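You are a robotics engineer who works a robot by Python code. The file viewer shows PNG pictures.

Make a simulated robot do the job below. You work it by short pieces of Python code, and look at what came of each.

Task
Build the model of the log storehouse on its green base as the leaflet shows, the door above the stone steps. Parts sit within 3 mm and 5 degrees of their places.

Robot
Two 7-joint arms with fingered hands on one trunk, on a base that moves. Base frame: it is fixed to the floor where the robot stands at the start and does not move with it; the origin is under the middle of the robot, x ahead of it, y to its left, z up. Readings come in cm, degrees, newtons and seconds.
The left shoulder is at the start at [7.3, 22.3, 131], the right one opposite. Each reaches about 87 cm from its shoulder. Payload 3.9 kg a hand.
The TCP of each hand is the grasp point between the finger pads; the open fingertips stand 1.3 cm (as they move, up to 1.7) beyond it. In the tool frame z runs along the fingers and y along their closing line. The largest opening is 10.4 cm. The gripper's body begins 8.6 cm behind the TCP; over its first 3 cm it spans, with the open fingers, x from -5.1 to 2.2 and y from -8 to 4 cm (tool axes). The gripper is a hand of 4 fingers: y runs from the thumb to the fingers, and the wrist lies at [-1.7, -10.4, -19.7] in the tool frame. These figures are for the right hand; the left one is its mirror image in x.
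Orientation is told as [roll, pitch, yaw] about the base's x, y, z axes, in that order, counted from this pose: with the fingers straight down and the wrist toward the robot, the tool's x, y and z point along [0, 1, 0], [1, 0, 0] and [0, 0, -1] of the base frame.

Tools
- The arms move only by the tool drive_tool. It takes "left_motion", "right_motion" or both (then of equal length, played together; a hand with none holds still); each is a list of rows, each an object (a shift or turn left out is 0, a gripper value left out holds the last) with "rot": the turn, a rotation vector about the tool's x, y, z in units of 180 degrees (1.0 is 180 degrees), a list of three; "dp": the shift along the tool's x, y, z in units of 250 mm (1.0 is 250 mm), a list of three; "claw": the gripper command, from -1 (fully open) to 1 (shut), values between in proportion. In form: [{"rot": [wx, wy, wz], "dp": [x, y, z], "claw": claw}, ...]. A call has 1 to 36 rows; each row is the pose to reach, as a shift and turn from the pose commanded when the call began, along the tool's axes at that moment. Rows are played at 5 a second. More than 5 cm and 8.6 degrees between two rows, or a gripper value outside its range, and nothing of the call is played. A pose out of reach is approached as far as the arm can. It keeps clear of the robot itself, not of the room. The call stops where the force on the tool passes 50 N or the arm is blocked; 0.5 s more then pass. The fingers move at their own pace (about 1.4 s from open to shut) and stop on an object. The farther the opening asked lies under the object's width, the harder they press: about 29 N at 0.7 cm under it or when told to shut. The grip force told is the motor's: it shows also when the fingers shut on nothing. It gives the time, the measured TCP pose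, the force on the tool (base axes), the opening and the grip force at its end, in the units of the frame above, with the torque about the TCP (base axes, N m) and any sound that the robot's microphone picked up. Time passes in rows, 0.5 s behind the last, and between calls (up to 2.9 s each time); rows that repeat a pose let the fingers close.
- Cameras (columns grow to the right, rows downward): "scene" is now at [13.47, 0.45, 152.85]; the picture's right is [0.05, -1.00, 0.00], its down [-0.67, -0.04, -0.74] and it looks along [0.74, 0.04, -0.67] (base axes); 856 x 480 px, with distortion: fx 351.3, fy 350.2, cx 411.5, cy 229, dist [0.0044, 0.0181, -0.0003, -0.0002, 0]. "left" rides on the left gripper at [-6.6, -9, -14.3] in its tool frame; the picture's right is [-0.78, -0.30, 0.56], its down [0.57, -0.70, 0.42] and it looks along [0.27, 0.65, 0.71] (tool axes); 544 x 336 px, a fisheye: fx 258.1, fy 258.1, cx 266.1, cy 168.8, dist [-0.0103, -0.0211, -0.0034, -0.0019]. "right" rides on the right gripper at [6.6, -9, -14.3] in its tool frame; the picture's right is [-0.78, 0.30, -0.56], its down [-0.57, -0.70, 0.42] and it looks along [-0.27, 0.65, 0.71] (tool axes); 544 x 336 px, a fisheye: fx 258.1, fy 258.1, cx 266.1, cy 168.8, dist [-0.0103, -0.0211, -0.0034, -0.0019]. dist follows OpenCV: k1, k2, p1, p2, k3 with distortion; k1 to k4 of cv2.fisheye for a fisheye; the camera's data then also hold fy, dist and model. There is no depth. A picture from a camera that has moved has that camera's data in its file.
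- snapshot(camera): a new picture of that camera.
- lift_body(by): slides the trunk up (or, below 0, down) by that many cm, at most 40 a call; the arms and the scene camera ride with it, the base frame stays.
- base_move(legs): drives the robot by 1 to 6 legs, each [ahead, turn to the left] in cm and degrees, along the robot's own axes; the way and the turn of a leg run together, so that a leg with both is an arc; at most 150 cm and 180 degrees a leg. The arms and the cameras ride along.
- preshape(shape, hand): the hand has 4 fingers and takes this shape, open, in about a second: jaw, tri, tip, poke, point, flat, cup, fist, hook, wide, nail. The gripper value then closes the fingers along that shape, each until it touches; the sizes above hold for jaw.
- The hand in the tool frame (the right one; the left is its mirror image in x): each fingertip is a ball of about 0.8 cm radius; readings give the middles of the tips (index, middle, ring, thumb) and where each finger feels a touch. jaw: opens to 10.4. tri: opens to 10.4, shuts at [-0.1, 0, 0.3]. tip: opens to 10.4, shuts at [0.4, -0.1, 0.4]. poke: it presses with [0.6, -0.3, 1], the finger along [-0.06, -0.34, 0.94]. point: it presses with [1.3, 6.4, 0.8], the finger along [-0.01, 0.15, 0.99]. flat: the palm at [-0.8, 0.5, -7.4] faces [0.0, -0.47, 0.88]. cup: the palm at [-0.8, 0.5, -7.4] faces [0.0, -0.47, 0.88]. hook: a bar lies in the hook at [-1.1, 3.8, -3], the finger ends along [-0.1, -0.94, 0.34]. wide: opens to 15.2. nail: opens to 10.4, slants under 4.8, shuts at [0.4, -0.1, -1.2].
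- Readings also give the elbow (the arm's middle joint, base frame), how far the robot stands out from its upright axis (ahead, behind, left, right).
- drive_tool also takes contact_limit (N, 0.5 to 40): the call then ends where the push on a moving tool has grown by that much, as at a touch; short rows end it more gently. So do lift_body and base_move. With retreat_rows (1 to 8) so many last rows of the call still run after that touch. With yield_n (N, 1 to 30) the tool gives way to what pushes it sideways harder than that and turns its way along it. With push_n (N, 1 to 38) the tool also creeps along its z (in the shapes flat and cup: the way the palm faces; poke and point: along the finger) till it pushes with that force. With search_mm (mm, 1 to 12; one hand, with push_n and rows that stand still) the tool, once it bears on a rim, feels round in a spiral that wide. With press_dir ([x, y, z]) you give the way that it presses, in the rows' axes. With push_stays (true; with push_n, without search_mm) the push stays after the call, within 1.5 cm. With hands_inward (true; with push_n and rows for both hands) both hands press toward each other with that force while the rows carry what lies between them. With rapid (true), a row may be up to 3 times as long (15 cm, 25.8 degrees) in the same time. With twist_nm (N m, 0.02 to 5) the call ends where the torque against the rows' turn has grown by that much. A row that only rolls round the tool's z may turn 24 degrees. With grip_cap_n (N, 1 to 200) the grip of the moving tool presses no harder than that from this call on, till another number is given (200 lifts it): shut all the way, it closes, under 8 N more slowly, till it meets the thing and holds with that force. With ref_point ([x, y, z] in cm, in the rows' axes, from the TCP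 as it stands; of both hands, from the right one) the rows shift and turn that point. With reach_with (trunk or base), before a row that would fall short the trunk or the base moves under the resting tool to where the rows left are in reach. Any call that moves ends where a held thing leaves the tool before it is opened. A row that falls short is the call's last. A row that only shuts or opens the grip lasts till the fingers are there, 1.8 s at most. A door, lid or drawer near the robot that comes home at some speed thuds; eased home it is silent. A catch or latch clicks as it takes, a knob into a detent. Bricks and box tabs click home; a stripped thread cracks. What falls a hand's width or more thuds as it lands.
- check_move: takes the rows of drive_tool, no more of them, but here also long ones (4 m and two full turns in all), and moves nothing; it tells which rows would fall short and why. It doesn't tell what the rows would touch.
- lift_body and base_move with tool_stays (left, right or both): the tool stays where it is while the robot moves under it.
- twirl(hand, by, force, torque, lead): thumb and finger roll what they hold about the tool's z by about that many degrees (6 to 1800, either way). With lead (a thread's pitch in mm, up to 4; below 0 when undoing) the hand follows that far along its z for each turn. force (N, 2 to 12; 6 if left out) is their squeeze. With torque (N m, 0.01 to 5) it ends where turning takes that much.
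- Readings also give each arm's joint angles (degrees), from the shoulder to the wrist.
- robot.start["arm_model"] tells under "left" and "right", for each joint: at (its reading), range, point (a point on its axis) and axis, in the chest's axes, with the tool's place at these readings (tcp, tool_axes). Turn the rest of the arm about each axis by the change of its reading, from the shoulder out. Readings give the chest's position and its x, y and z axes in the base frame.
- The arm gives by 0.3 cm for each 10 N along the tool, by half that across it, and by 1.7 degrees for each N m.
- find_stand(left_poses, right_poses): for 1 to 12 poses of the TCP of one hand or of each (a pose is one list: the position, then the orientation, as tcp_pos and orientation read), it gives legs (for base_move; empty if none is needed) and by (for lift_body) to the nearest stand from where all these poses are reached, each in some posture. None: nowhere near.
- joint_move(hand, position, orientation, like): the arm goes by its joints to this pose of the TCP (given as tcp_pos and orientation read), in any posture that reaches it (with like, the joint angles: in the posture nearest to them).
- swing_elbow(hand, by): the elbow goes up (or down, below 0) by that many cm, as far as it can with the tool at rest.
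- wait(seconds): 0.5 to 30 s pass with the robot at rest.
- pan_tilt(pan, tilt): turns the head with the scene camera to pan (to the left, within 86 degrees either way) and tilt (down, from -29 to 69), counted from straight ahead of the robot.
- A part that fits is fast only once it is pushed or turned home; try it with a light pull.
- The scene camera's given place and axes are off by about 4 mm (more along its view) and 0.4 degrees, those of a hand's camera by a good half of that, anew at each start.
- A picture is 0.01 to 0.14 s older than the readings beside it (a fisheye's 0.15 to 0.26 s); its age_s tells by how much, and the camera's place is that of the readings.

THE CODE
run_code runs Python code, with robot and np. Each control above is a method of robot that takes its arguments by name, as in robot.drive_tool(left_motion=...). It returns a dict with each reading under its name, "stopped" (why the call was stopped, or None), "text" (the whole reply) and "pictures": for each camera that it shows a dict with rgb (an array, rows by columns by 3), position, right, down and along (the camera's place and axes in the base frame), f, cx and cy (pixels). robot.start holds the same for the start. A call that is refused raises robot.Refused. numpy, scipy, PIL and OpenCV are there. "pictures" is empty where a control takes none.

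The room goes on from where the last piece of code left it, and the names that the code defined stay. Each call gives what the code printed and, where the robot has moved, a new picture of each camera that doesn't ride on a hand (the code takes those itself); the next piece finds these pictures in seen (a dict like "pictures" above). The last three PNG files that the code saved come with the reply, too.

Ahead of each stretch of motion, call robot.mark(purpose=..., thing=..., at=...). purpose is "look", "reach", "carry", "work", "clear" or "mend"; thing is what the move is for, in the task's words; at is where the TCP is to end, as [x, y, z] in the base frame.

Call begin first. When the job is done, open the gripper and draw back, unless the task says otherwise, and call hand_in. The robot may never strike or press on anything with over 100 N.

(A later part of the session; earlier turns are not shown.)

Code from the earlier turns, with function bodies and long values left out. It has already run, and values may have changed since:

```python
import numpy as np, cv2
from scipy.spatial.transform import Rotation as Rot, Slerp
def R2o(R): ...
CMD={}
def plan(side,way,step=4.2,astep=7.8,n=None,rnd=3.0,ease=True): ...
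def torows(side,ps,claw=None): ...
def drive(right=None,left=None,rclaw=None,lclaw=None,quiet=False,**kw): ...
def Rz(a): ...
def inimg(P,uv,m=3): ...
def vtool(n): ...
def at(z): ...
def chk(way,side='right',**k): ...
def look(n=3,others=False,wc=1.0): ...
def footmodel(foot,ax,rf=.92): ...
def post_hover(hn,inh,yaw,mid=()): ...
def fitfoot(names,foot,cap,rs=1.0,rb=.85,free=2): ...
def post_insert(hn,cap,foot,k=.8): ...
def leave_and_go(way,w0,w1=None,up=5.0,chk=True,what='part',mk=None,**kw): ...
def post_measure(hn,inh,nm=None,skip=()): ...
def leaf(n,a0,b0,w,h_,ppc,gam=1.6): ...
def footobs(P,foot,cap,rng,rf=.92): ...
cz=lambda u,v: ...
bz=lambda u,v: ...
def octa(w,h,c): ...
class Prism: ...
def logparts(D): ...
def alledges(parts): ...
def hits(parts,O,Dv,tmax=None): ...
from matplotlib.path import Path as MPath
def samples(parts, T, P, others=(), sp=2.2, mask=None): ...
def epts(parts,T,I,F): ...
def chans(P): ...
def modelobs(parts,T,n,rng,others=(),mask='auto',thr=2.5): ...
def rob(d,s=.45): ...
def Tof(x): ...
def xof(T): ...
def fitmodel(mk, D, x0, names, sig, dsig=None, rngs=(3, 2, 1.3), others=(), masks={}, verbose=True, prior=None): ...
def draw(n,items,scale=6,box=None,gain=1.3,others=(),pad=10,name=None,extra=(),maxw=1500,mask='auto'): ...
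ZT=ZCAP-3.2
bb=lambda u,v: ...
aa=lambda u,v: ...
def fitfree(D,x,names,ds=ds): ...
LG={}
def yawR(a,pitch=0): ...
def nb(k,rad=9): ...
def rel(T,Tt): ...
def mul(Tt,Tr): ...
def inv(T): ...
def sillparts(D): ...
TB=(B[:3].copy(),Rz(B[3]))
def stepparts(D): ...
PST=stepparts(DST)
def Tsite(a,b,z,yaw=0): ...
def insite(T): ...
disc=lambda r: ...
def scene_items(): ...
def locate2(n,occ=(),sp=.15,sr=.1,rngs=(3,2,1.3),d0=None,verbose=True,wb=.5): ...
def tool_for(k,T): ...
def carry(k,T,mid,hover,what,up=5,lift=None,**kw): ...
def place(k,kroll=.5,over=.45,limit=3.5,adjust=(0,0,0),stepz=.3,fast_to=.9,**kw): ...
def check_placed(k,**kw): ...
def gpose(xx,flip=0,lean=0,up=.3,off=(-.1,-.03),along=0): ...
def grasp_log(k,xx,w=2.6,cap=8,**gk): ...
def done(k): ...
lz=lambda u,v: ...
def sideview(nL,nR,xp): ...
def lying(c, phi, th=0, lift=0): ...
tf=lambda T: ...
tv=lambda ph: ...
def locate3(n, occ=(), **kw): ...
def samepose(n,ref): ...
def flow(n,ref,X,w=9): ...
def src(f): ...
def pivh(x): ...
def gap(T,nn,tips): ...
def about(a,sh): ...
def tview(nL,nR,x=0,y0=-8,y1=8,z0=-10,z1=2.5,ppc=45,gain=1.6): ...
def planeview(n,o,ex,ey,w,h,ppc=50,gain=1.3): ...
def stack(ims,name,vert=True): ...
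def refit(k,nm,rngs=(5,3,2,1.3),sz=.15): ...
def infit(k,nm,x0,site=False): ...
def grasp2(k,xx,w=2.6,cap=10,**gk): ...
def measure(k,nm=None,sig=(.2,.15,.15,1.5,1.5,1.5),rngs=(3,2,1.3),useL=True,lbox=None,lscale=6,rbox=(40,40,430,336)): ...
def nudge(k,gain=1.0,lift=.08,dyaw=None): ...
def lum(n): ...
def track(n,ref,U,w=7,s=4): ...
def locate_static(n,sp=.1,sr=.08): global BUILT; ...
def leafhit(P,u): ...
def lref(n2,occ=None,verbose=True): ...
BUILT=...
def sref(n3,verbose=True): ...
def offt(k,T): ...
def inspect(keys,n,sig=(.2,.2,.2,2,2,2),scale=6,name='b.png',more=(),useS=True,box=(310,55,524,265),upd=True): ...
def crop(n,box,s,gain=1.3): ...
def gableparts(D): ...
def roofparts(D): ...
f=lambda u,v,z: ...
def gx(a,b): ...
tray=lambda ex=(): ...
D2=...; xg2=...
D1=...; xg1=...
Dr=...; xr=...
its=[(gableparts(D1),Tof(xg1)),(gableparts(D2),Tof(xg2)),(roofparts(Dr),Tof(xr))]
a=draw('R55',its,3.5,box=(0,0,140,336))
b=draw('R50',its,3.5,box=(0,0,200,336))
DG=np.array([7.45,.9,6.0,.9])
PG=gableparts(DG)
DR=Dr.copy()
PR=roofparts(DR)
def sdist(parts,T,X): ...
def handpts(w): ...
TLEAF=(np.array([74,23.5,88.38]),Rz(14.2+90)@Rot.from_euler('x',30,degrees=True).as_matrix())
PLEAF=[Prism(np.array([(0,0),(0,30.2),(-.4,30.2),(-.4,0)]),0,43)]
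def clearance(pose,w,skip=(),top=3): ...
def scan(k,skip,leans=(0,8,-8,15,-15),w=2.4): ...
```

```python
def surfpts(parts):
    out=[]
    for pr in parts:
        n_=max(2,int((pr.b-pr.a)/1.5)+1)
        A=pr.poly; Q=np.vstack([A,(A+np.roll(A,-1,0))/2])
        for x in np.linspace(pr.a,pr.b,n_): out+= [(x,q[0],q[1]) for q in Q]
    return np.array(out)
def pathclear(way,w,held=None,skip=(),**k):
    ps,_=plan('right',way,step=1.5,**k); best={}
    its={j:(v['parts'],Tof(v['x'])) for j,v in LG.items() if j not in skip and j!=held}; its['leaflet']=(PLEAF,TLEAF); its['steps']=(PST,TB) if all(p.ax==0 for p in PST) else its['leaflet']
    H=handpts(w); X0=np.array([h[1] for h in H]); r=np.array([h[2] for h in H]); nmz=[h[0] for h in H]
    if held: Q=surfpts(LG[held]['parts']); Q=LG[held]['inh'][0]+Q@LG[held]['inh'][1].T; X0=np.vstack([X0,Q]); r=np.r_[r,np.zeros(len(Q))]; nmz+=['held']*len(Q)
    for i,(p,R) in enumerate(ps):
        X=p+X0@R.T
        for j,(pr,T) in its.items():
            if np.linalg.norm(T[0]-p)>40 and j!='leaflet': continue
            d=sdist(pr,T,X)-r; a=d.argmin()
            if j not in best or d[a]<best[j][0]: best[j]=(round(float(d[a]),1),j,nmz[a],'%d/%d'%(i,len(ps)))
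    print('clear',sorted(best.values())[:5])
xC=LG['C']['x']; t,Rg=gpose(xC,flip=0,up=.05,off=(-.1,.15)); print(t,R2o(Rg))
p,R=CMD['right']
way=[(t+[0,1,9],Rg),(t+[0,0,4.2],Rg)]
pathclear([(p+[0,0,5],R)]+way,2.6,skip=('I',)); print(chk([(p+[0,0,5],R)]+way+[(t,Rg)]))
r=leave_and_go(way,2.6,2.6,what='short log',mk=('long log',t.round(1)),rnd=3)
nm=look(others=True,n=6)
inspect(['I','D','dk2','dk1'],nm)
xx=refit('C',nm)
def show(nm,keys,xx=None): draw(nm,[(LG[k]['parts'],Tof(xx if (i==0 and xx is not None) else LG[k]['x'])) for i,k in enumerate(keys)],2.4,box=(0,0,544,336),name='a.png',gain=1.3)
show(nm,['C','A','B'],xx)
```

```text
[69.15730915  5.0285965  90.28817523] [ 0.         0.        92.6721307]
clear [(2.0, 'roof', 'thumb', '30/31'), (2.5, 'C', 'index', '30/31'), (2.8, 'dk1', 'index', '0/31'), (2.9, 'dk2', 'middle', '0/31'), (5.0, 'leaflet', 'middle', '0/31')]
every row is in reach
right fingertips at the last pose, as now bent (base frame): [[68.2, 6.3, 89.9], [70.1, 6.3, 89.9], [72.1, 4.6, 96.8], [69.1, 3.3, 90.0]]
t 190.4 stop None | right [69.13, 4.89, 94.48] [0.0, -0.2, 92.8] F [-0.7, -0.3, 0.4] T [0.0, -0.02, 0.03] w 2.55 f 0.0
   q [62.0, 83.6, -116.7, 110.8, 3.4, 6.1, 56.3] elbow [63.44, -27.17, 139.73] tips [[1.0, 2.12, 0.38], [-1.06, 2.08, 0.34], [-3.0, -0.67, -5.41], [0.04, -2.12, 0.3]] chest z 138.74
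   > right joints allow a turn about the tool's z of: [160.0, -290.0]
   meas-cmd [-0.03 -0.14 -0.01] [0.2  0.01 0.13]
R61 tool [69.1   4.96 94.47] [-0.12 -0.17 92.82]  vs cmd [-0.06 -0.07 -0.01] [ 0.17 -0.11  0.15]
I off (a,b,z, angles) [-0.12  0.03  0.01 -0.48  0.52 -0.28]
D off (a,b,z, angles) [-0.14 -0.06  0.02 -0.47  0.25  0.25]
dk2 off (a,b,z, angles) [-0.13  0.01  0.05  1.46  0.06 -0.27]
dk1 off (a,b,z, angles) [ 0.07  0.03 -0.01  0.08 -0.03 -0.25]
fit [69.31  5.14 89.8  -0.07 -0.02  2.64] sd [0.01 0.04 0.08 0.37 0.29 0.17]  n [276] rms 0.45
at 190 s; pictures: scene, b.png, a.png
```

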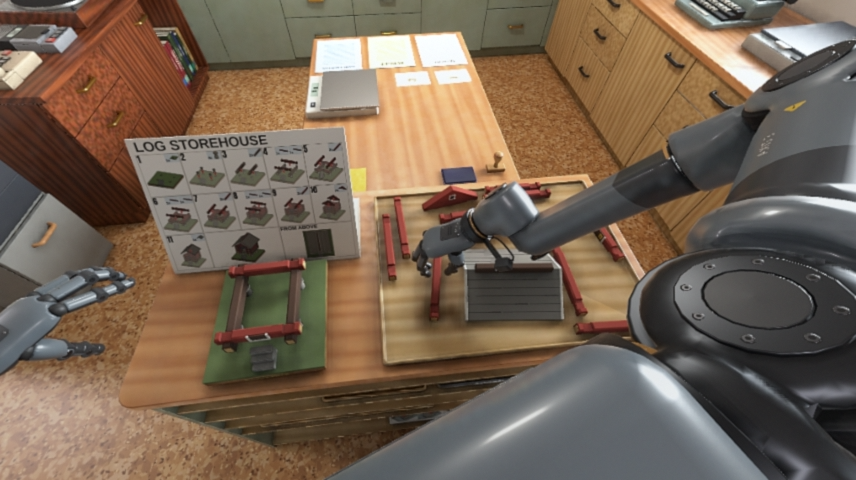

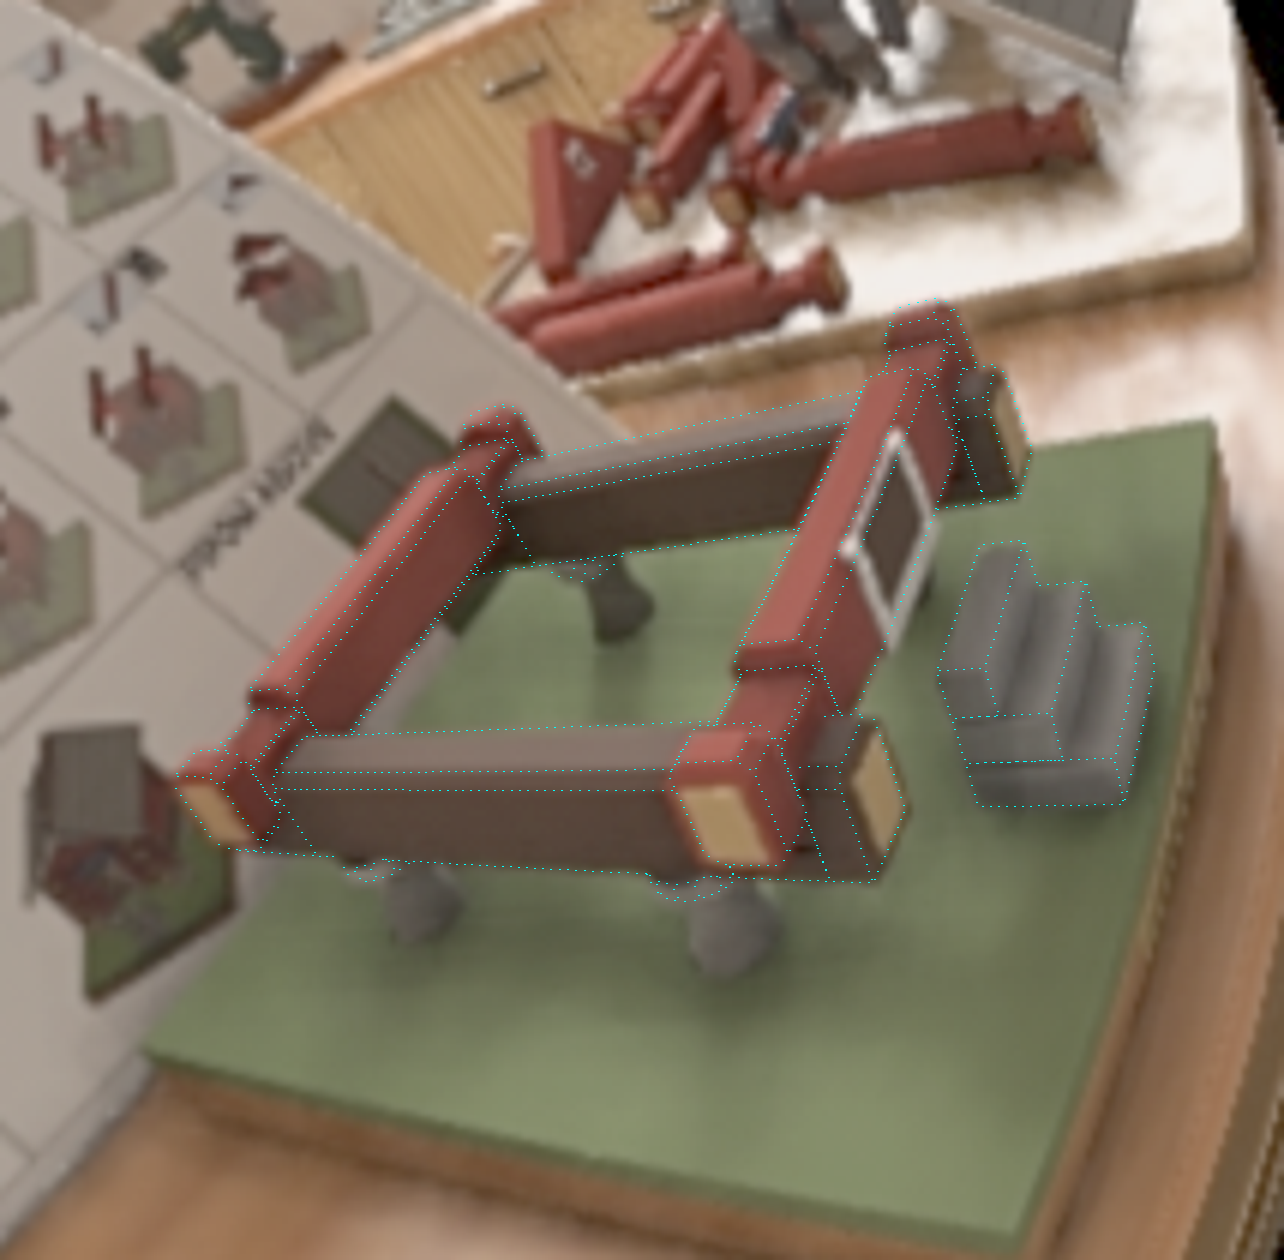

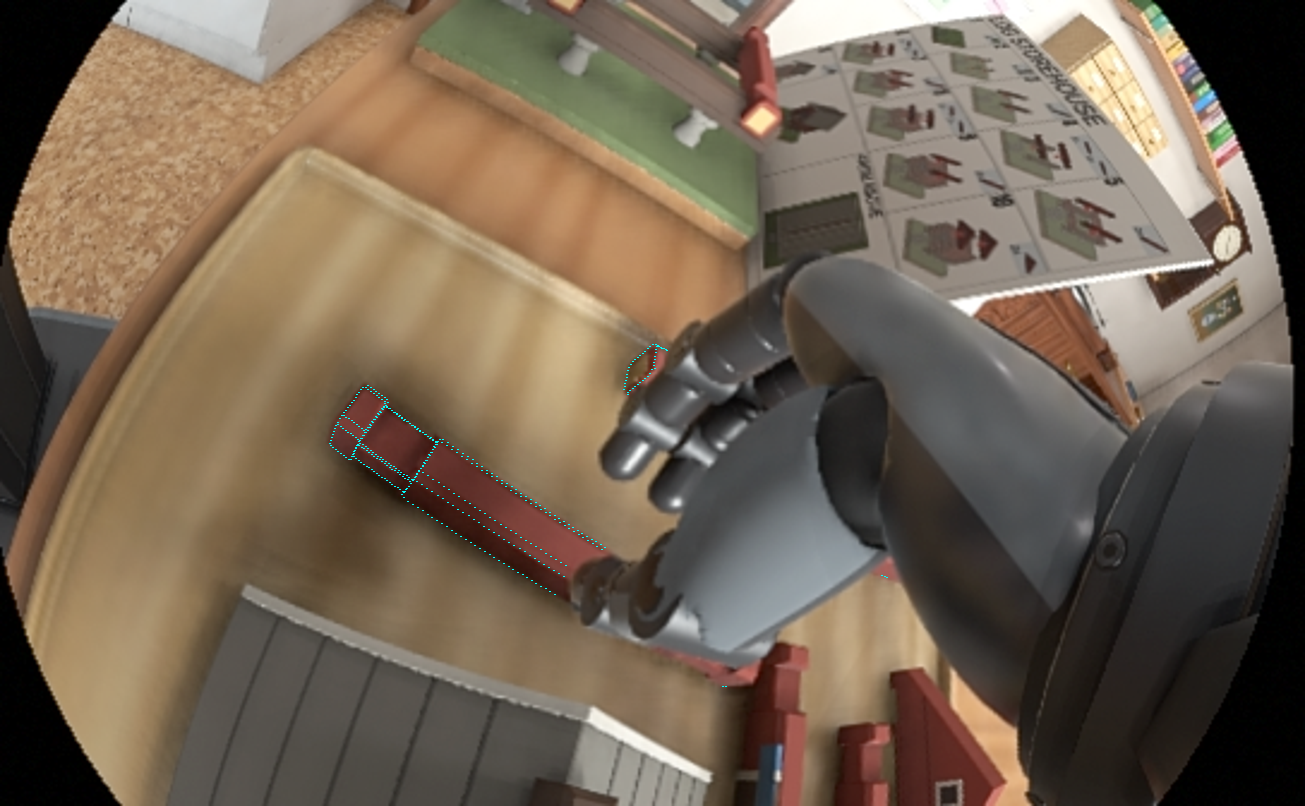

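```python
xx[3:5]=0; LG['C']['x']=xx.copy()
nm=grasp2('C',xx,flip=0,up=0.0)
```

```text
t 194.2 stop None | right [69.16, 4.96, 90.25] [0.0, -0.2, 92.7] F [0.2, -0.7, 0.4] T [0.01, 0.0, -0.01] w 1.41 f 10.7
   q [50.8, 78.2, -107.9, 104.5, 5.2, 5.6, 51.8] elbow [63.1, -26.71, 136.27] tips [[0.82, 1.4, 0.49], [-1.08, 1.38, 0.39], [-2.99, -0.69, -6.25], [0.0, -1.58, 0.27]] chest z 138.73
   > left_mean force: [-0.25, 0.0, -0.03]
   > right_mean force: [-0.12, 0.05, 0.08]
   > right_touch: [[0.85, 0.79, 0.36], [-1.05, 0.77, 0.42], -, [-0.04, -1.09, 0.24]]
   > right joints allow a turn about the tool's z of: [160.0, -280.0]
   meas-cmd [-0.05 -0.03  0.1 ] [0.2  0.01 0.06]
R62 tool [69.14  4.96 90.13] [ 0.02 -0.08 92.76]  vs cmd [-0.08 -0.03 -0.03] [0.08 0.02 0.12]
spread [0.   0.   0.   0.   0.01 0.01]
fit [69.27  5.06 89.75 -1.66  0.17  2.2 ] sd [0.01 0.02 0.03 0.45 0.2  0.14]  n [311] rms 0.43
in hand [-0.1   0.08  0.43] [ 178.3   -0.1 -179.4]
at 194 s; pictures: scene, a.png
```

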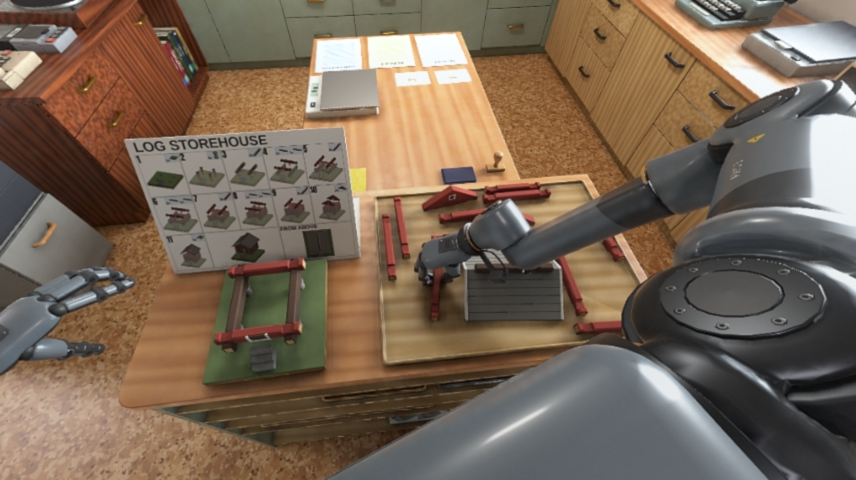

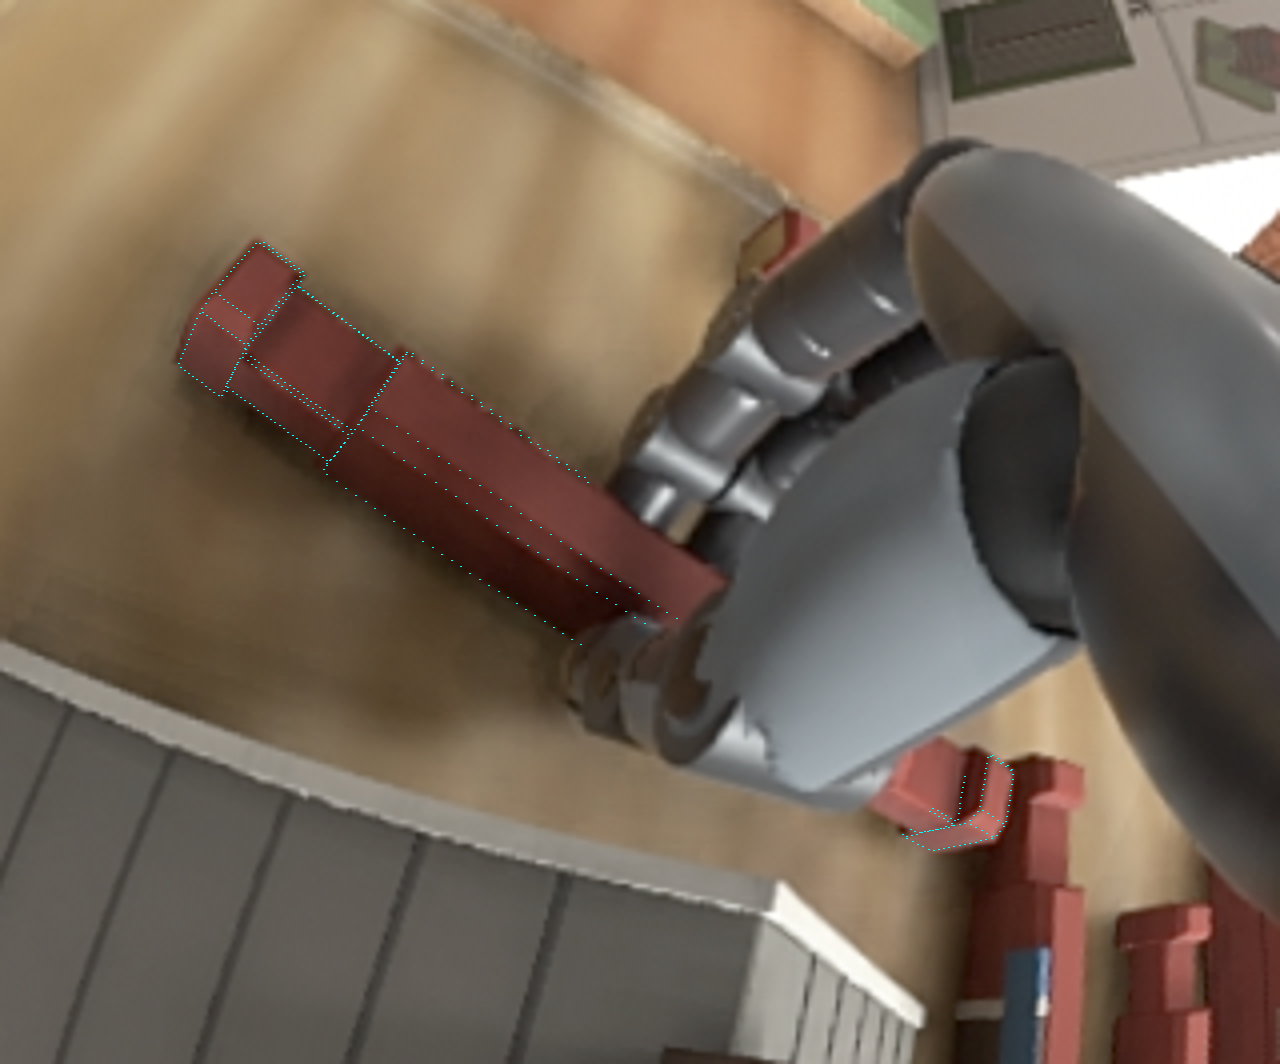

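```python
def carry(k,T,mid,hover,what,up=5,dry=False,**kw):
    p,R=CMD['right']; pt,Rt=tool_for(k,T); LG[k]['target']=T
    way=[(p+[0,0,up],R)]+list(mid)+[(pt+[0,0,hover+2.5],Rt),(pt+[0,0,hover],Rt)]
    rnd=kw.pop('rnd',3)
    ps,ii=plan('right',way,rnd=rnd,**kw); ps=ps+[ps[-1]]*2
    pathclear(way,1.4,held=k,rnd=rnd)
    t=robot.check_move(right_motion=torows('right',ps if len(ps)<=36 else [ps[int(round(i))] for i in np.linspace(0,len(ps)-1,36)]))['text']
    if 'every row is in reach' not in t: print(t); raise Exception('check')
    if dry: print(len(ps),'rows'); return way
    robot.mark(purpose='carry',thing=what,at=pt.round(1).tolist())
    if len(ps)>36:
        h_=len(ps)//2; r=drive(right=ps[:h_],quiet=True); assert not r['stopped']; ps=ps[h_:]
    return drive(right=ps)
def measure(k,nm=None,sig=(.2,.15,.15,1.5,1.5,1.5),rngs=(3,2,1.3),useL=True,lbox=None,lscale=5.5,rbox=(40,40,430,336)):
    nm=nm or look(others=True,n=6); n2='L'+nm[1:]; G=LG[k]
    T0=mul(vtool(nm),G['inh']); locate3(nm,[(G['parts'],T0)]); CMD['right']=vtool(nm); T0=mul(vtool(nm),G['inh'])
    lref(n2,verbose=False)
    mk=G.get('mk',logparts)
    xr,_=fitmodel(mk,G['D'],xof(T0),[nm],sig,rngs=rngs,others=scene_items(),verbose=False)
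    x,_=fitmodel(mk,G['D'],xr,[nm,n2] if useL else [nm],sig,rngs=rngs,others=scene_items(),verbose=True)
    T=Tof(x); G['inh']=rel(T,vtool(nm)); G['now']=T
    print('in hand',G['inh'][0].round(2),'| off (a,b,z,ang)',offt(k,T),'| right cam only',offt(k,Tof(xr)))
    its=[(G['parts'],T)]+scene_items()
    draw(nm,its,3.4,box=rbox,name='a.png',gain=1.5); draw(n2,its,lscale,box=lbox or (300,55,524,255),name='b.png',gain=1.6)
    return nm
ZL1=6.19
T=Tsite(-.05,-5.5,ZL1,0)
p,R=CMD['right']; pt,Rt=tool_for('C',T); print(pt,R2o(Rt))
mid=[(pt+[3,-12,4.5],Rt)]
r=carry('C',T,mid,1.9,'long log',up=5.5)
nm=measure('C')
```

```text
[59.12561725 33.03773358 96.99455411] [ -0.16652627  -1.73812075 106.0596547 ]
clear [(0.9, 'I', 'held', '26/27'), (0.9, 'roof', 'thumb', '0/27'), (1.0, 'D', 'held', '26/27'), (1.1, 'E', 'held', '0/27'), (1.9, 'dk2', 'held', '26/27')]
t 197.1 stop None | right [59.14, 33.06, 98.85] [-0.1, -1.7, 105.9] F [-0.7, -0.9, 1.2] T [0.01, -0.01, 0.02] w 1.4 f 9.7
   q [88.8, 38.8, -124.1, 98.1, 17.5, -1.7, 72.6] elbow [67.32, -3.5, 140.87] tips [[0.82, 1.4, 0.49], [-1.08, 1.38, 0.39], [-2.94, -0.45, -6.36], [0.0, -1.58, 0.27]] chest z 138.73
   > left_mean force: [-0.02, -0.06, -0.45]
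   > right_mean force: [-0.19, 0.06, -0.44]
   > right_touch: [[0.73, 0.83, 0.47], [-1.0, 0.84, 0.51], -, [0.06, -1.01, 0.27]]
   > right joints allow a turn about the tool's z of: [160.0, -170.0]
   meas-cmd [ 0.01  0.02 -0.04] [-0.05  0.05 -0.16]
R63 tool [59.14 33.18 98.82] [ -0.02  -1.74 105.84]  vs cmd [ 0.01  0.14 -0.08] [-0.04  0.14 -0.22]
coarse [ 0.2 -0.1  0.1] R63 loc shift [ 0.04  0.08 -0.15] rot [0.   0.11 0.07] sd [0.03 0.03 0.03] n 46 586 rms 0.4
fit [59.38 33.12 98.44 -0.99  0.69 15.37] sd [0.01 0.01 0.01 0.37 0.09 0.07]  n [310, 199] rms 0.51
in hand [-0.06  0.03  0.36] | off (a,b,z,ang) [ 0.17 -0.08  1.87 -0.99  0.69 -0.13] | right cam only [ 0.17 -0.08  1.87 -1.07  0.94 -0.02]
at 197 s; pictures: scene, a.png, b.png
```

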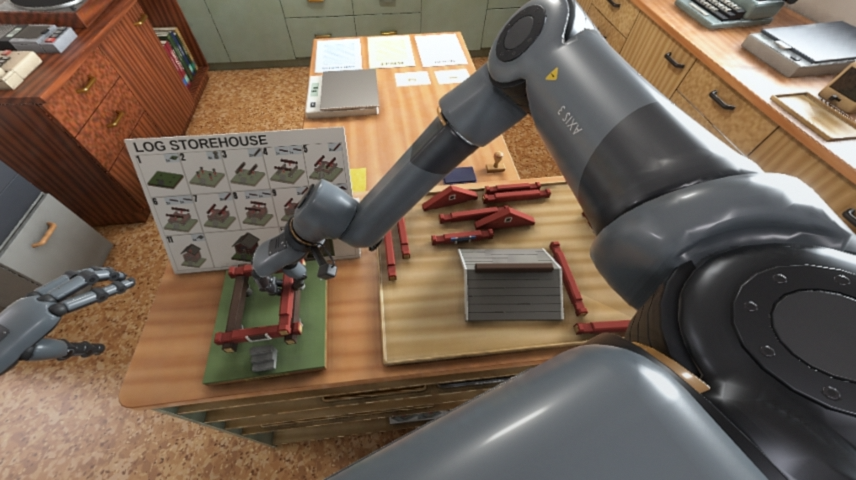

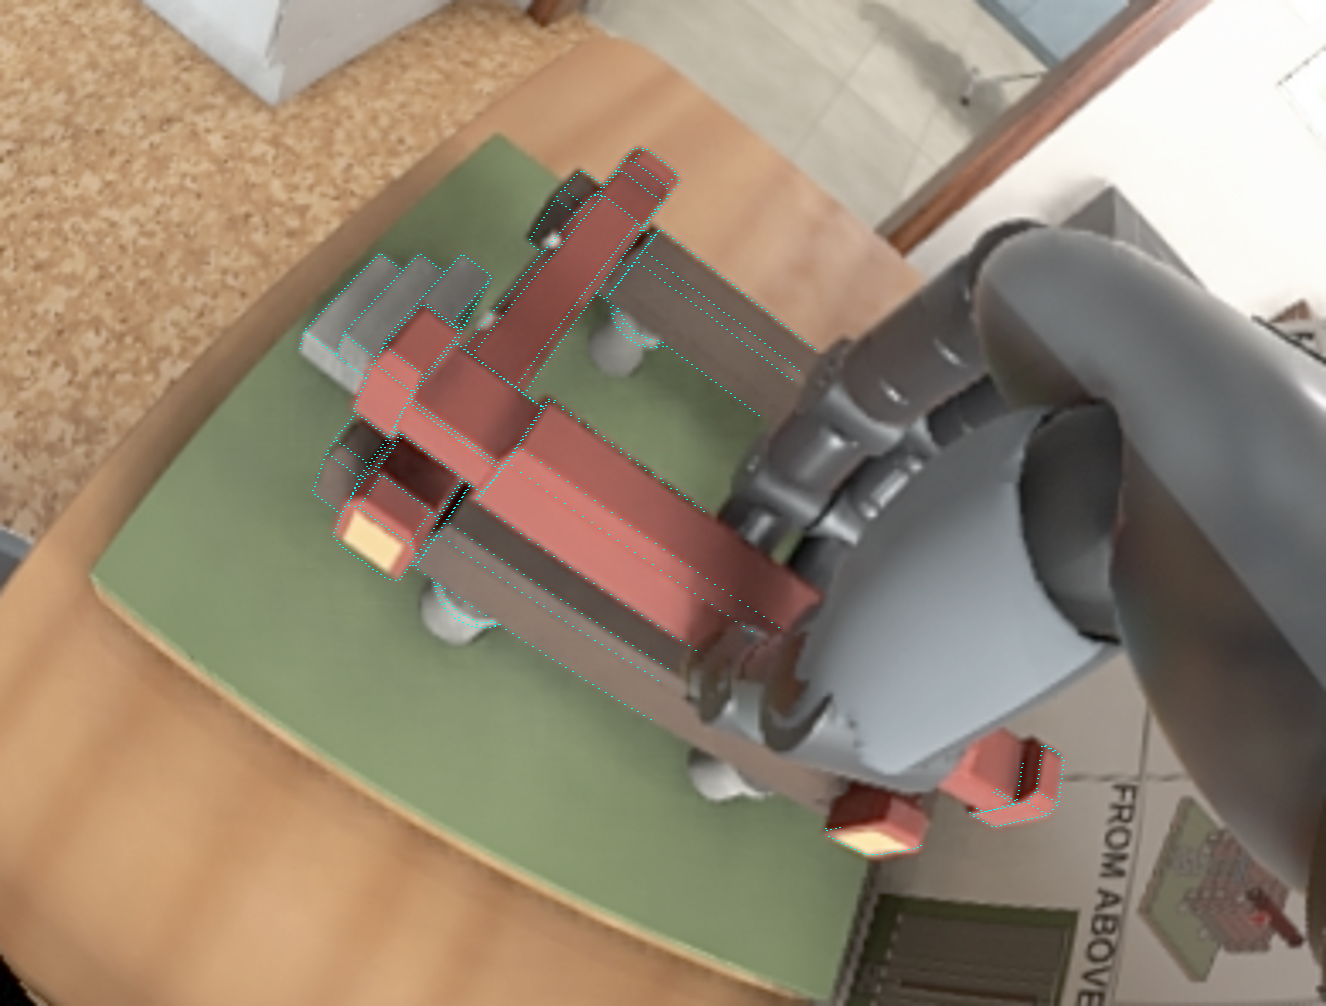

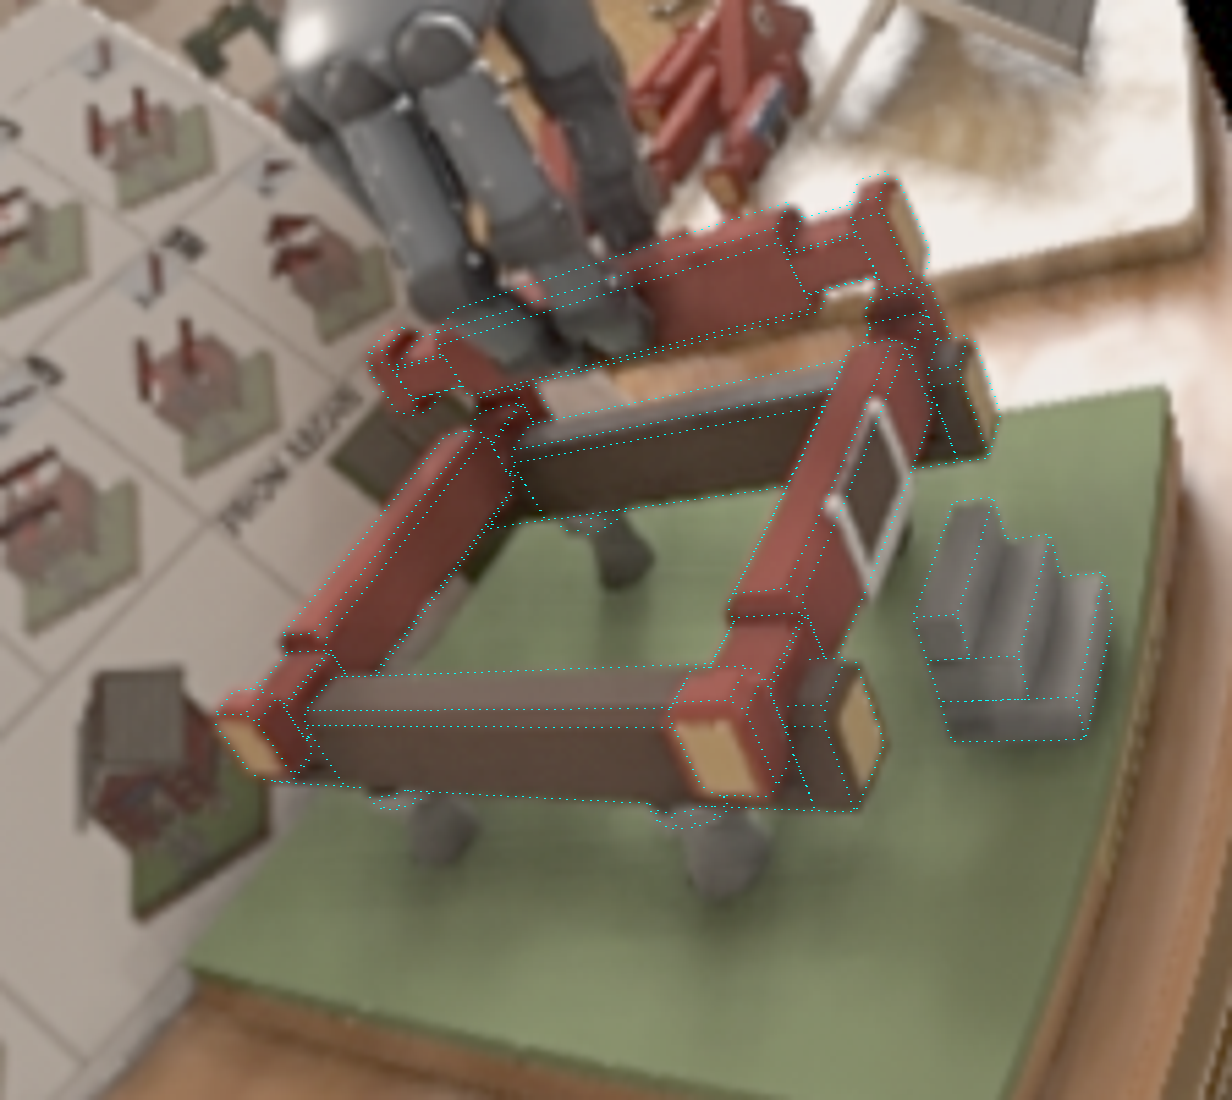

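```python
r=place('C',over=.35,kroll=.7)
nm=check_placed('C')
```

```text
t 199.0 stop stopped in row 7 (right hand): the force on the tool changed by as much as was asked; the commanded pose now lies on the row's line, as far along as the tool got | right [59.1, 33.14, 97.01] [-0.5, -2.2, 105.9] F [-0.1, 0.0, 1.5] T [0.01, -0.01, 0.03] w 1.34 f 10.0
   q [84.6, 38.1, -122.2, 96.1, 16.0, -2.8, 71.0] elbow [67.24, -3.81, 138.9] tips [[0.82, 1.4, 0.49], [-1.09, 1.33, 0.51], [-2.96, -0.43, -6.56], [0.0, -1.58, 0.27]] chest z 138.73
   > right_touch: [[0.76, 0.85, 0.42], [-1.19, 0.73, 0.44], -, [0.01, -0.99, 0.3]]
   > right joints allow a turn about the tool's z of: [170.0, -170.0]
   > stopped in row 7 (right hand): the force on the tool changed by as much as was asked; the commanded pose now lies on the row's line, as far along as the tool got
   meas-cmd [-0.05  0.04  0.38] [-0.28  0.04 -0.15]
   (synced)
R64 tool [58.94 33.12 97.14] [ -0.56  -2.17 105.94]  vs cmd [-0.16 -0.02  0.13] [-0.01 -0.06  0.04]
coarse [ 0.1 -0.  -0.1] R64 loc shift [ 0.02  0.02 -0.04] rot [0.05 0.05 0.01] sd [0.02 0.02 0.02] n 47 599 rms 0.39
fit [59.19 33.19 96.62 -0.75  0.31 15.26] sd [0.01 0.01 0.01 0.39 0.1  0.08]  n [307, 198] rms 0.5
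in hand [-0.05 -0.01  0.32] | off (a,b,z,ang) [ 0.    0.03  0.05 -0.75  0.31 -0.24] | right cam only [-0.01  0.06 -0.01 -1.06  0.13 -0.43]
at 199 s; pictures: scene, a.png, b.png
```

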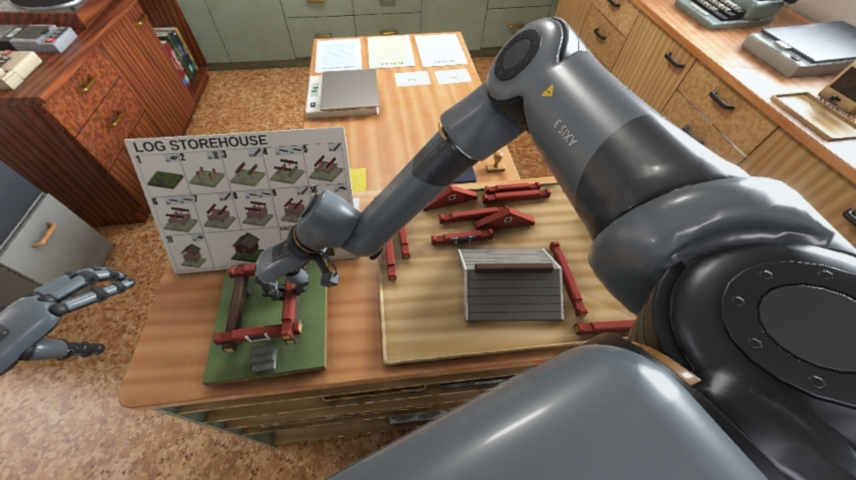

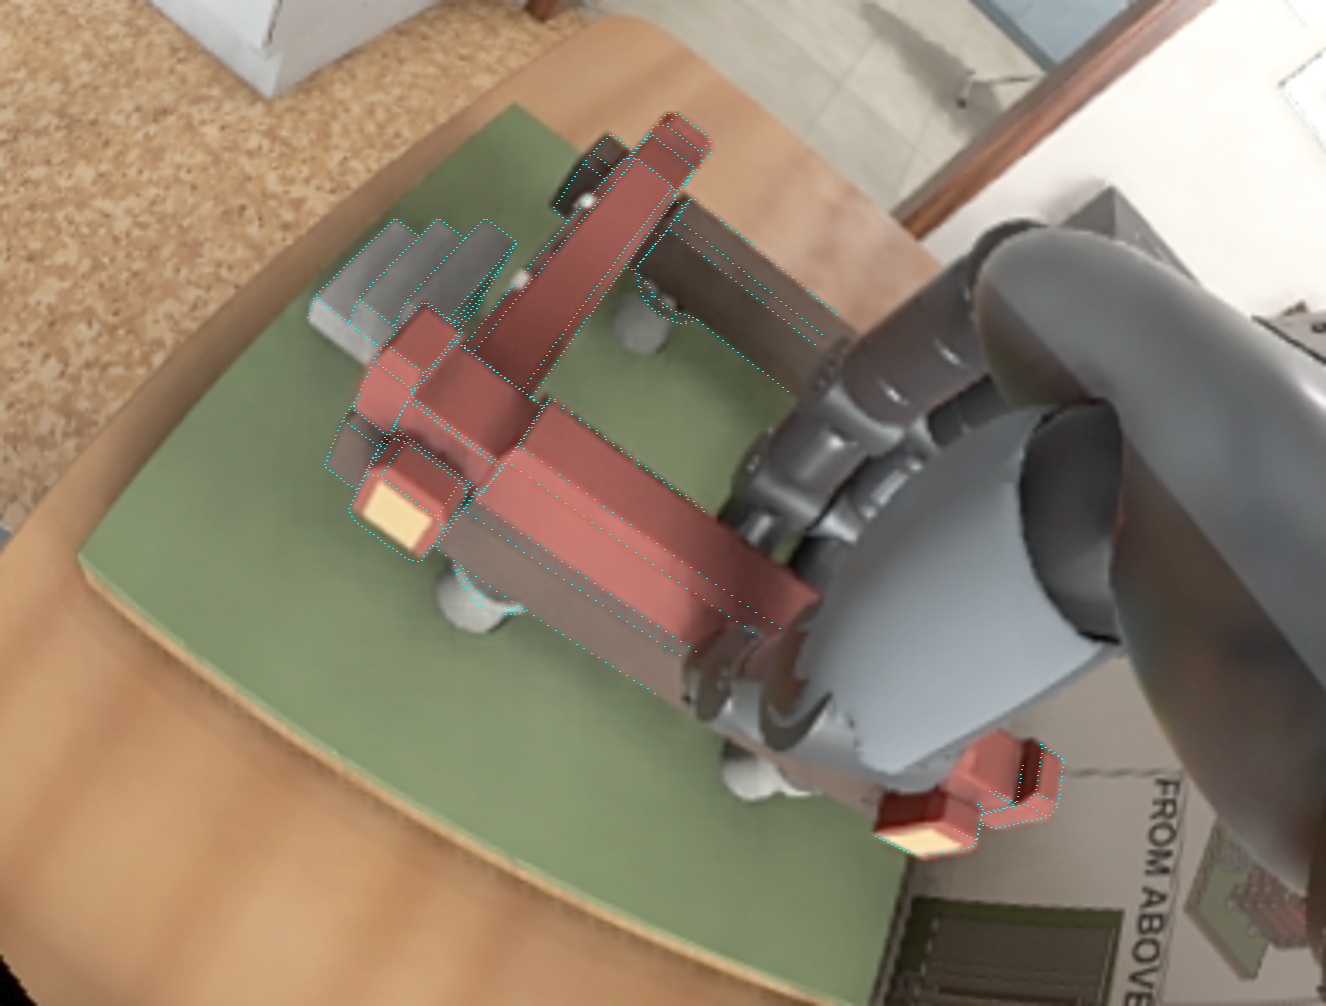

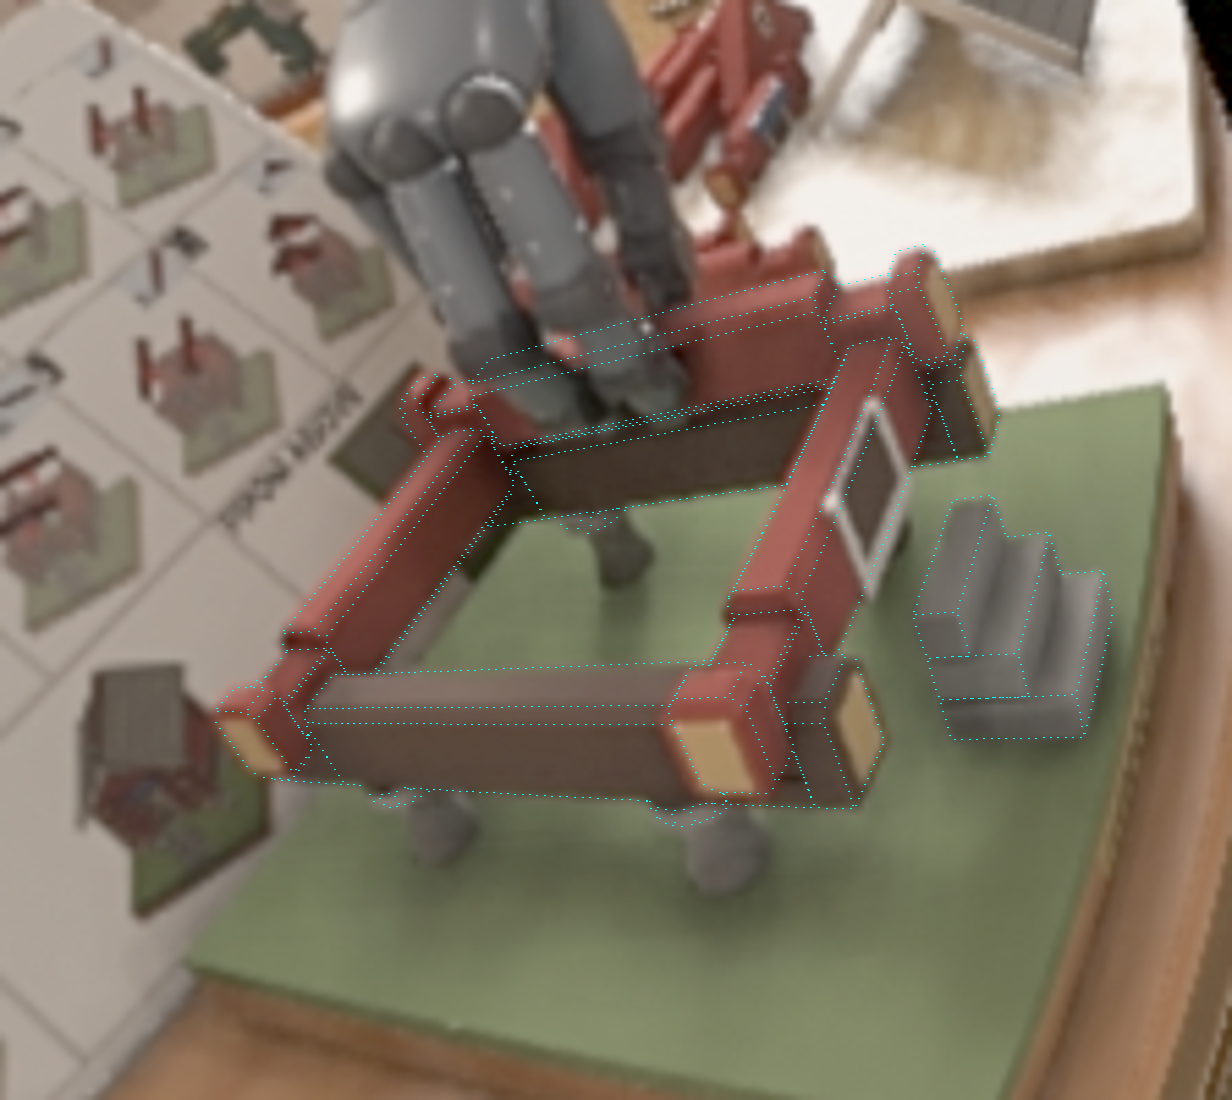

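```python
done('C')
xA=LG['A']['x']; t,Rg=gpose(xA,flip=0,up=.05,off=(-.1,.15)); print(t,R2o(Rg))
p,R=CMD['right']
way=[(np.array([70.5,14.5,99.5]),Rg),(t+[0,-.6,6.5],Rg),(t+[0,0,3.6],Rg)]
pathclear([(p+[0,0,5],R)]+way,2.6,skip=('C',)); print(chk([(p+[0,0,5],R)]+way+[(t,Rg)]))
```

```text
[77.08482512 17.04701737 90.28817523] [  0.           0.         104.99823384]
clear [(1.5, 'dk2', 'index', '0/26'), (1.8, 'B', 'thumb', '25/26'), (2.0, 'A', 'index', '25/26'), (2.3, 'leaflet', 'middle', '25/26'), (4.5, 'D', 'index', '0/26')]
every row is in reach
right fingertips at the last pose, as now bent (base frame): [[75.8, 18.1, 90.0], [77.6, 18.5, 90.0], [79.9, 17.4, 96.9], [77.3, 15.4, 90.1]]
at 199 s; pictures: scene
```

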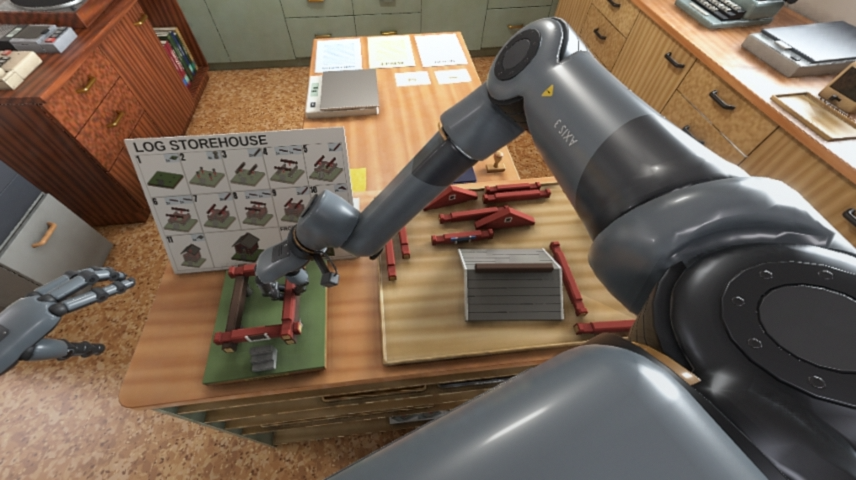

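```python
r=leave_and_go(way,2.6,2.4,what='long log',mk=('long log',t.round(1)),rnd=3)
nm=look(others=True,n=6)
inspect(['C','I','D'],nm)
xx=refit('A',nm); xb=refit('B',nm)
print(rel(Tof(xb),Tof(xx))[0].round(2), xb[5]-xx[5])
LG['B']['x']=xb
show(nm,['A','B'],xx)
T=Tof(xx); ex_=T[1][:,0]; ey_=-T[1][:,1]
o=np.r_[xx[:2],89.8]-ex_*14-ey_*5
stack([planeview(n_,o,ex_,ey_,26,11,ppc=40) for n_ in (nm,'S55')],'c.png')
```

```text
t 203.0 stop None | right [76.89, 16.99, 93.94] [-0.1, 0.1, 104.7] F [0.1, 0.1, 0.3] T [-0.02, 0.02, -0.02] w 2.42 f 0.1
   q [80.0, 54.7, -131.3, 81.7, 15.7, 23.5, 58.9] elbow [68.3, -12.77, 139.1] tips [[0.94, 2.04, 0.37], [-1.13, 1.97, 0.38], [-2.95, -0.69, -5.43], [0.02, -2.17, 0.37]] chest z 138.74
   > right joints allow a turn about the tool's z of: [200.0, -360.0]
   meas-cmd [-0.19 -0.06  0.05] [-0.07 -0.12 -0.3 ]
R65 tool [76.86 17.09 93.89] [ -0.15   0.22 104.82]  vs cmd [-0.23  0.04 -0.  ] [-0.18 -0.2  -0.18]
C off (a,b,z, angles) [-0.04  0.06  0.07 -1.42  0.08 -0.28]
I off (a,b,z, angles) [-0.15  0.03  0.05 -0.19  1.03 -0.68]
D off (a,b,z, angles) [-0.12  0.01  0.08  0.12 -0.13  0.2 ]
fit [77.2  17.24 89.72  0.03 -0.03 15.16] sd [0.02 0.03 0.07 0.33 0.29 0.18]  n [274] rms 0.46
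fit [83.25 15.19 89.72  0.11  0.03 16.26] sd [0.02 0.02 0.05 0.29 0.2  0.07]  n [384] rms 0.41
[ 5.31 -3.56  0.01] 1.09666439640848
at 203 s; pictures: scene, b.png, a.png, c.png
```

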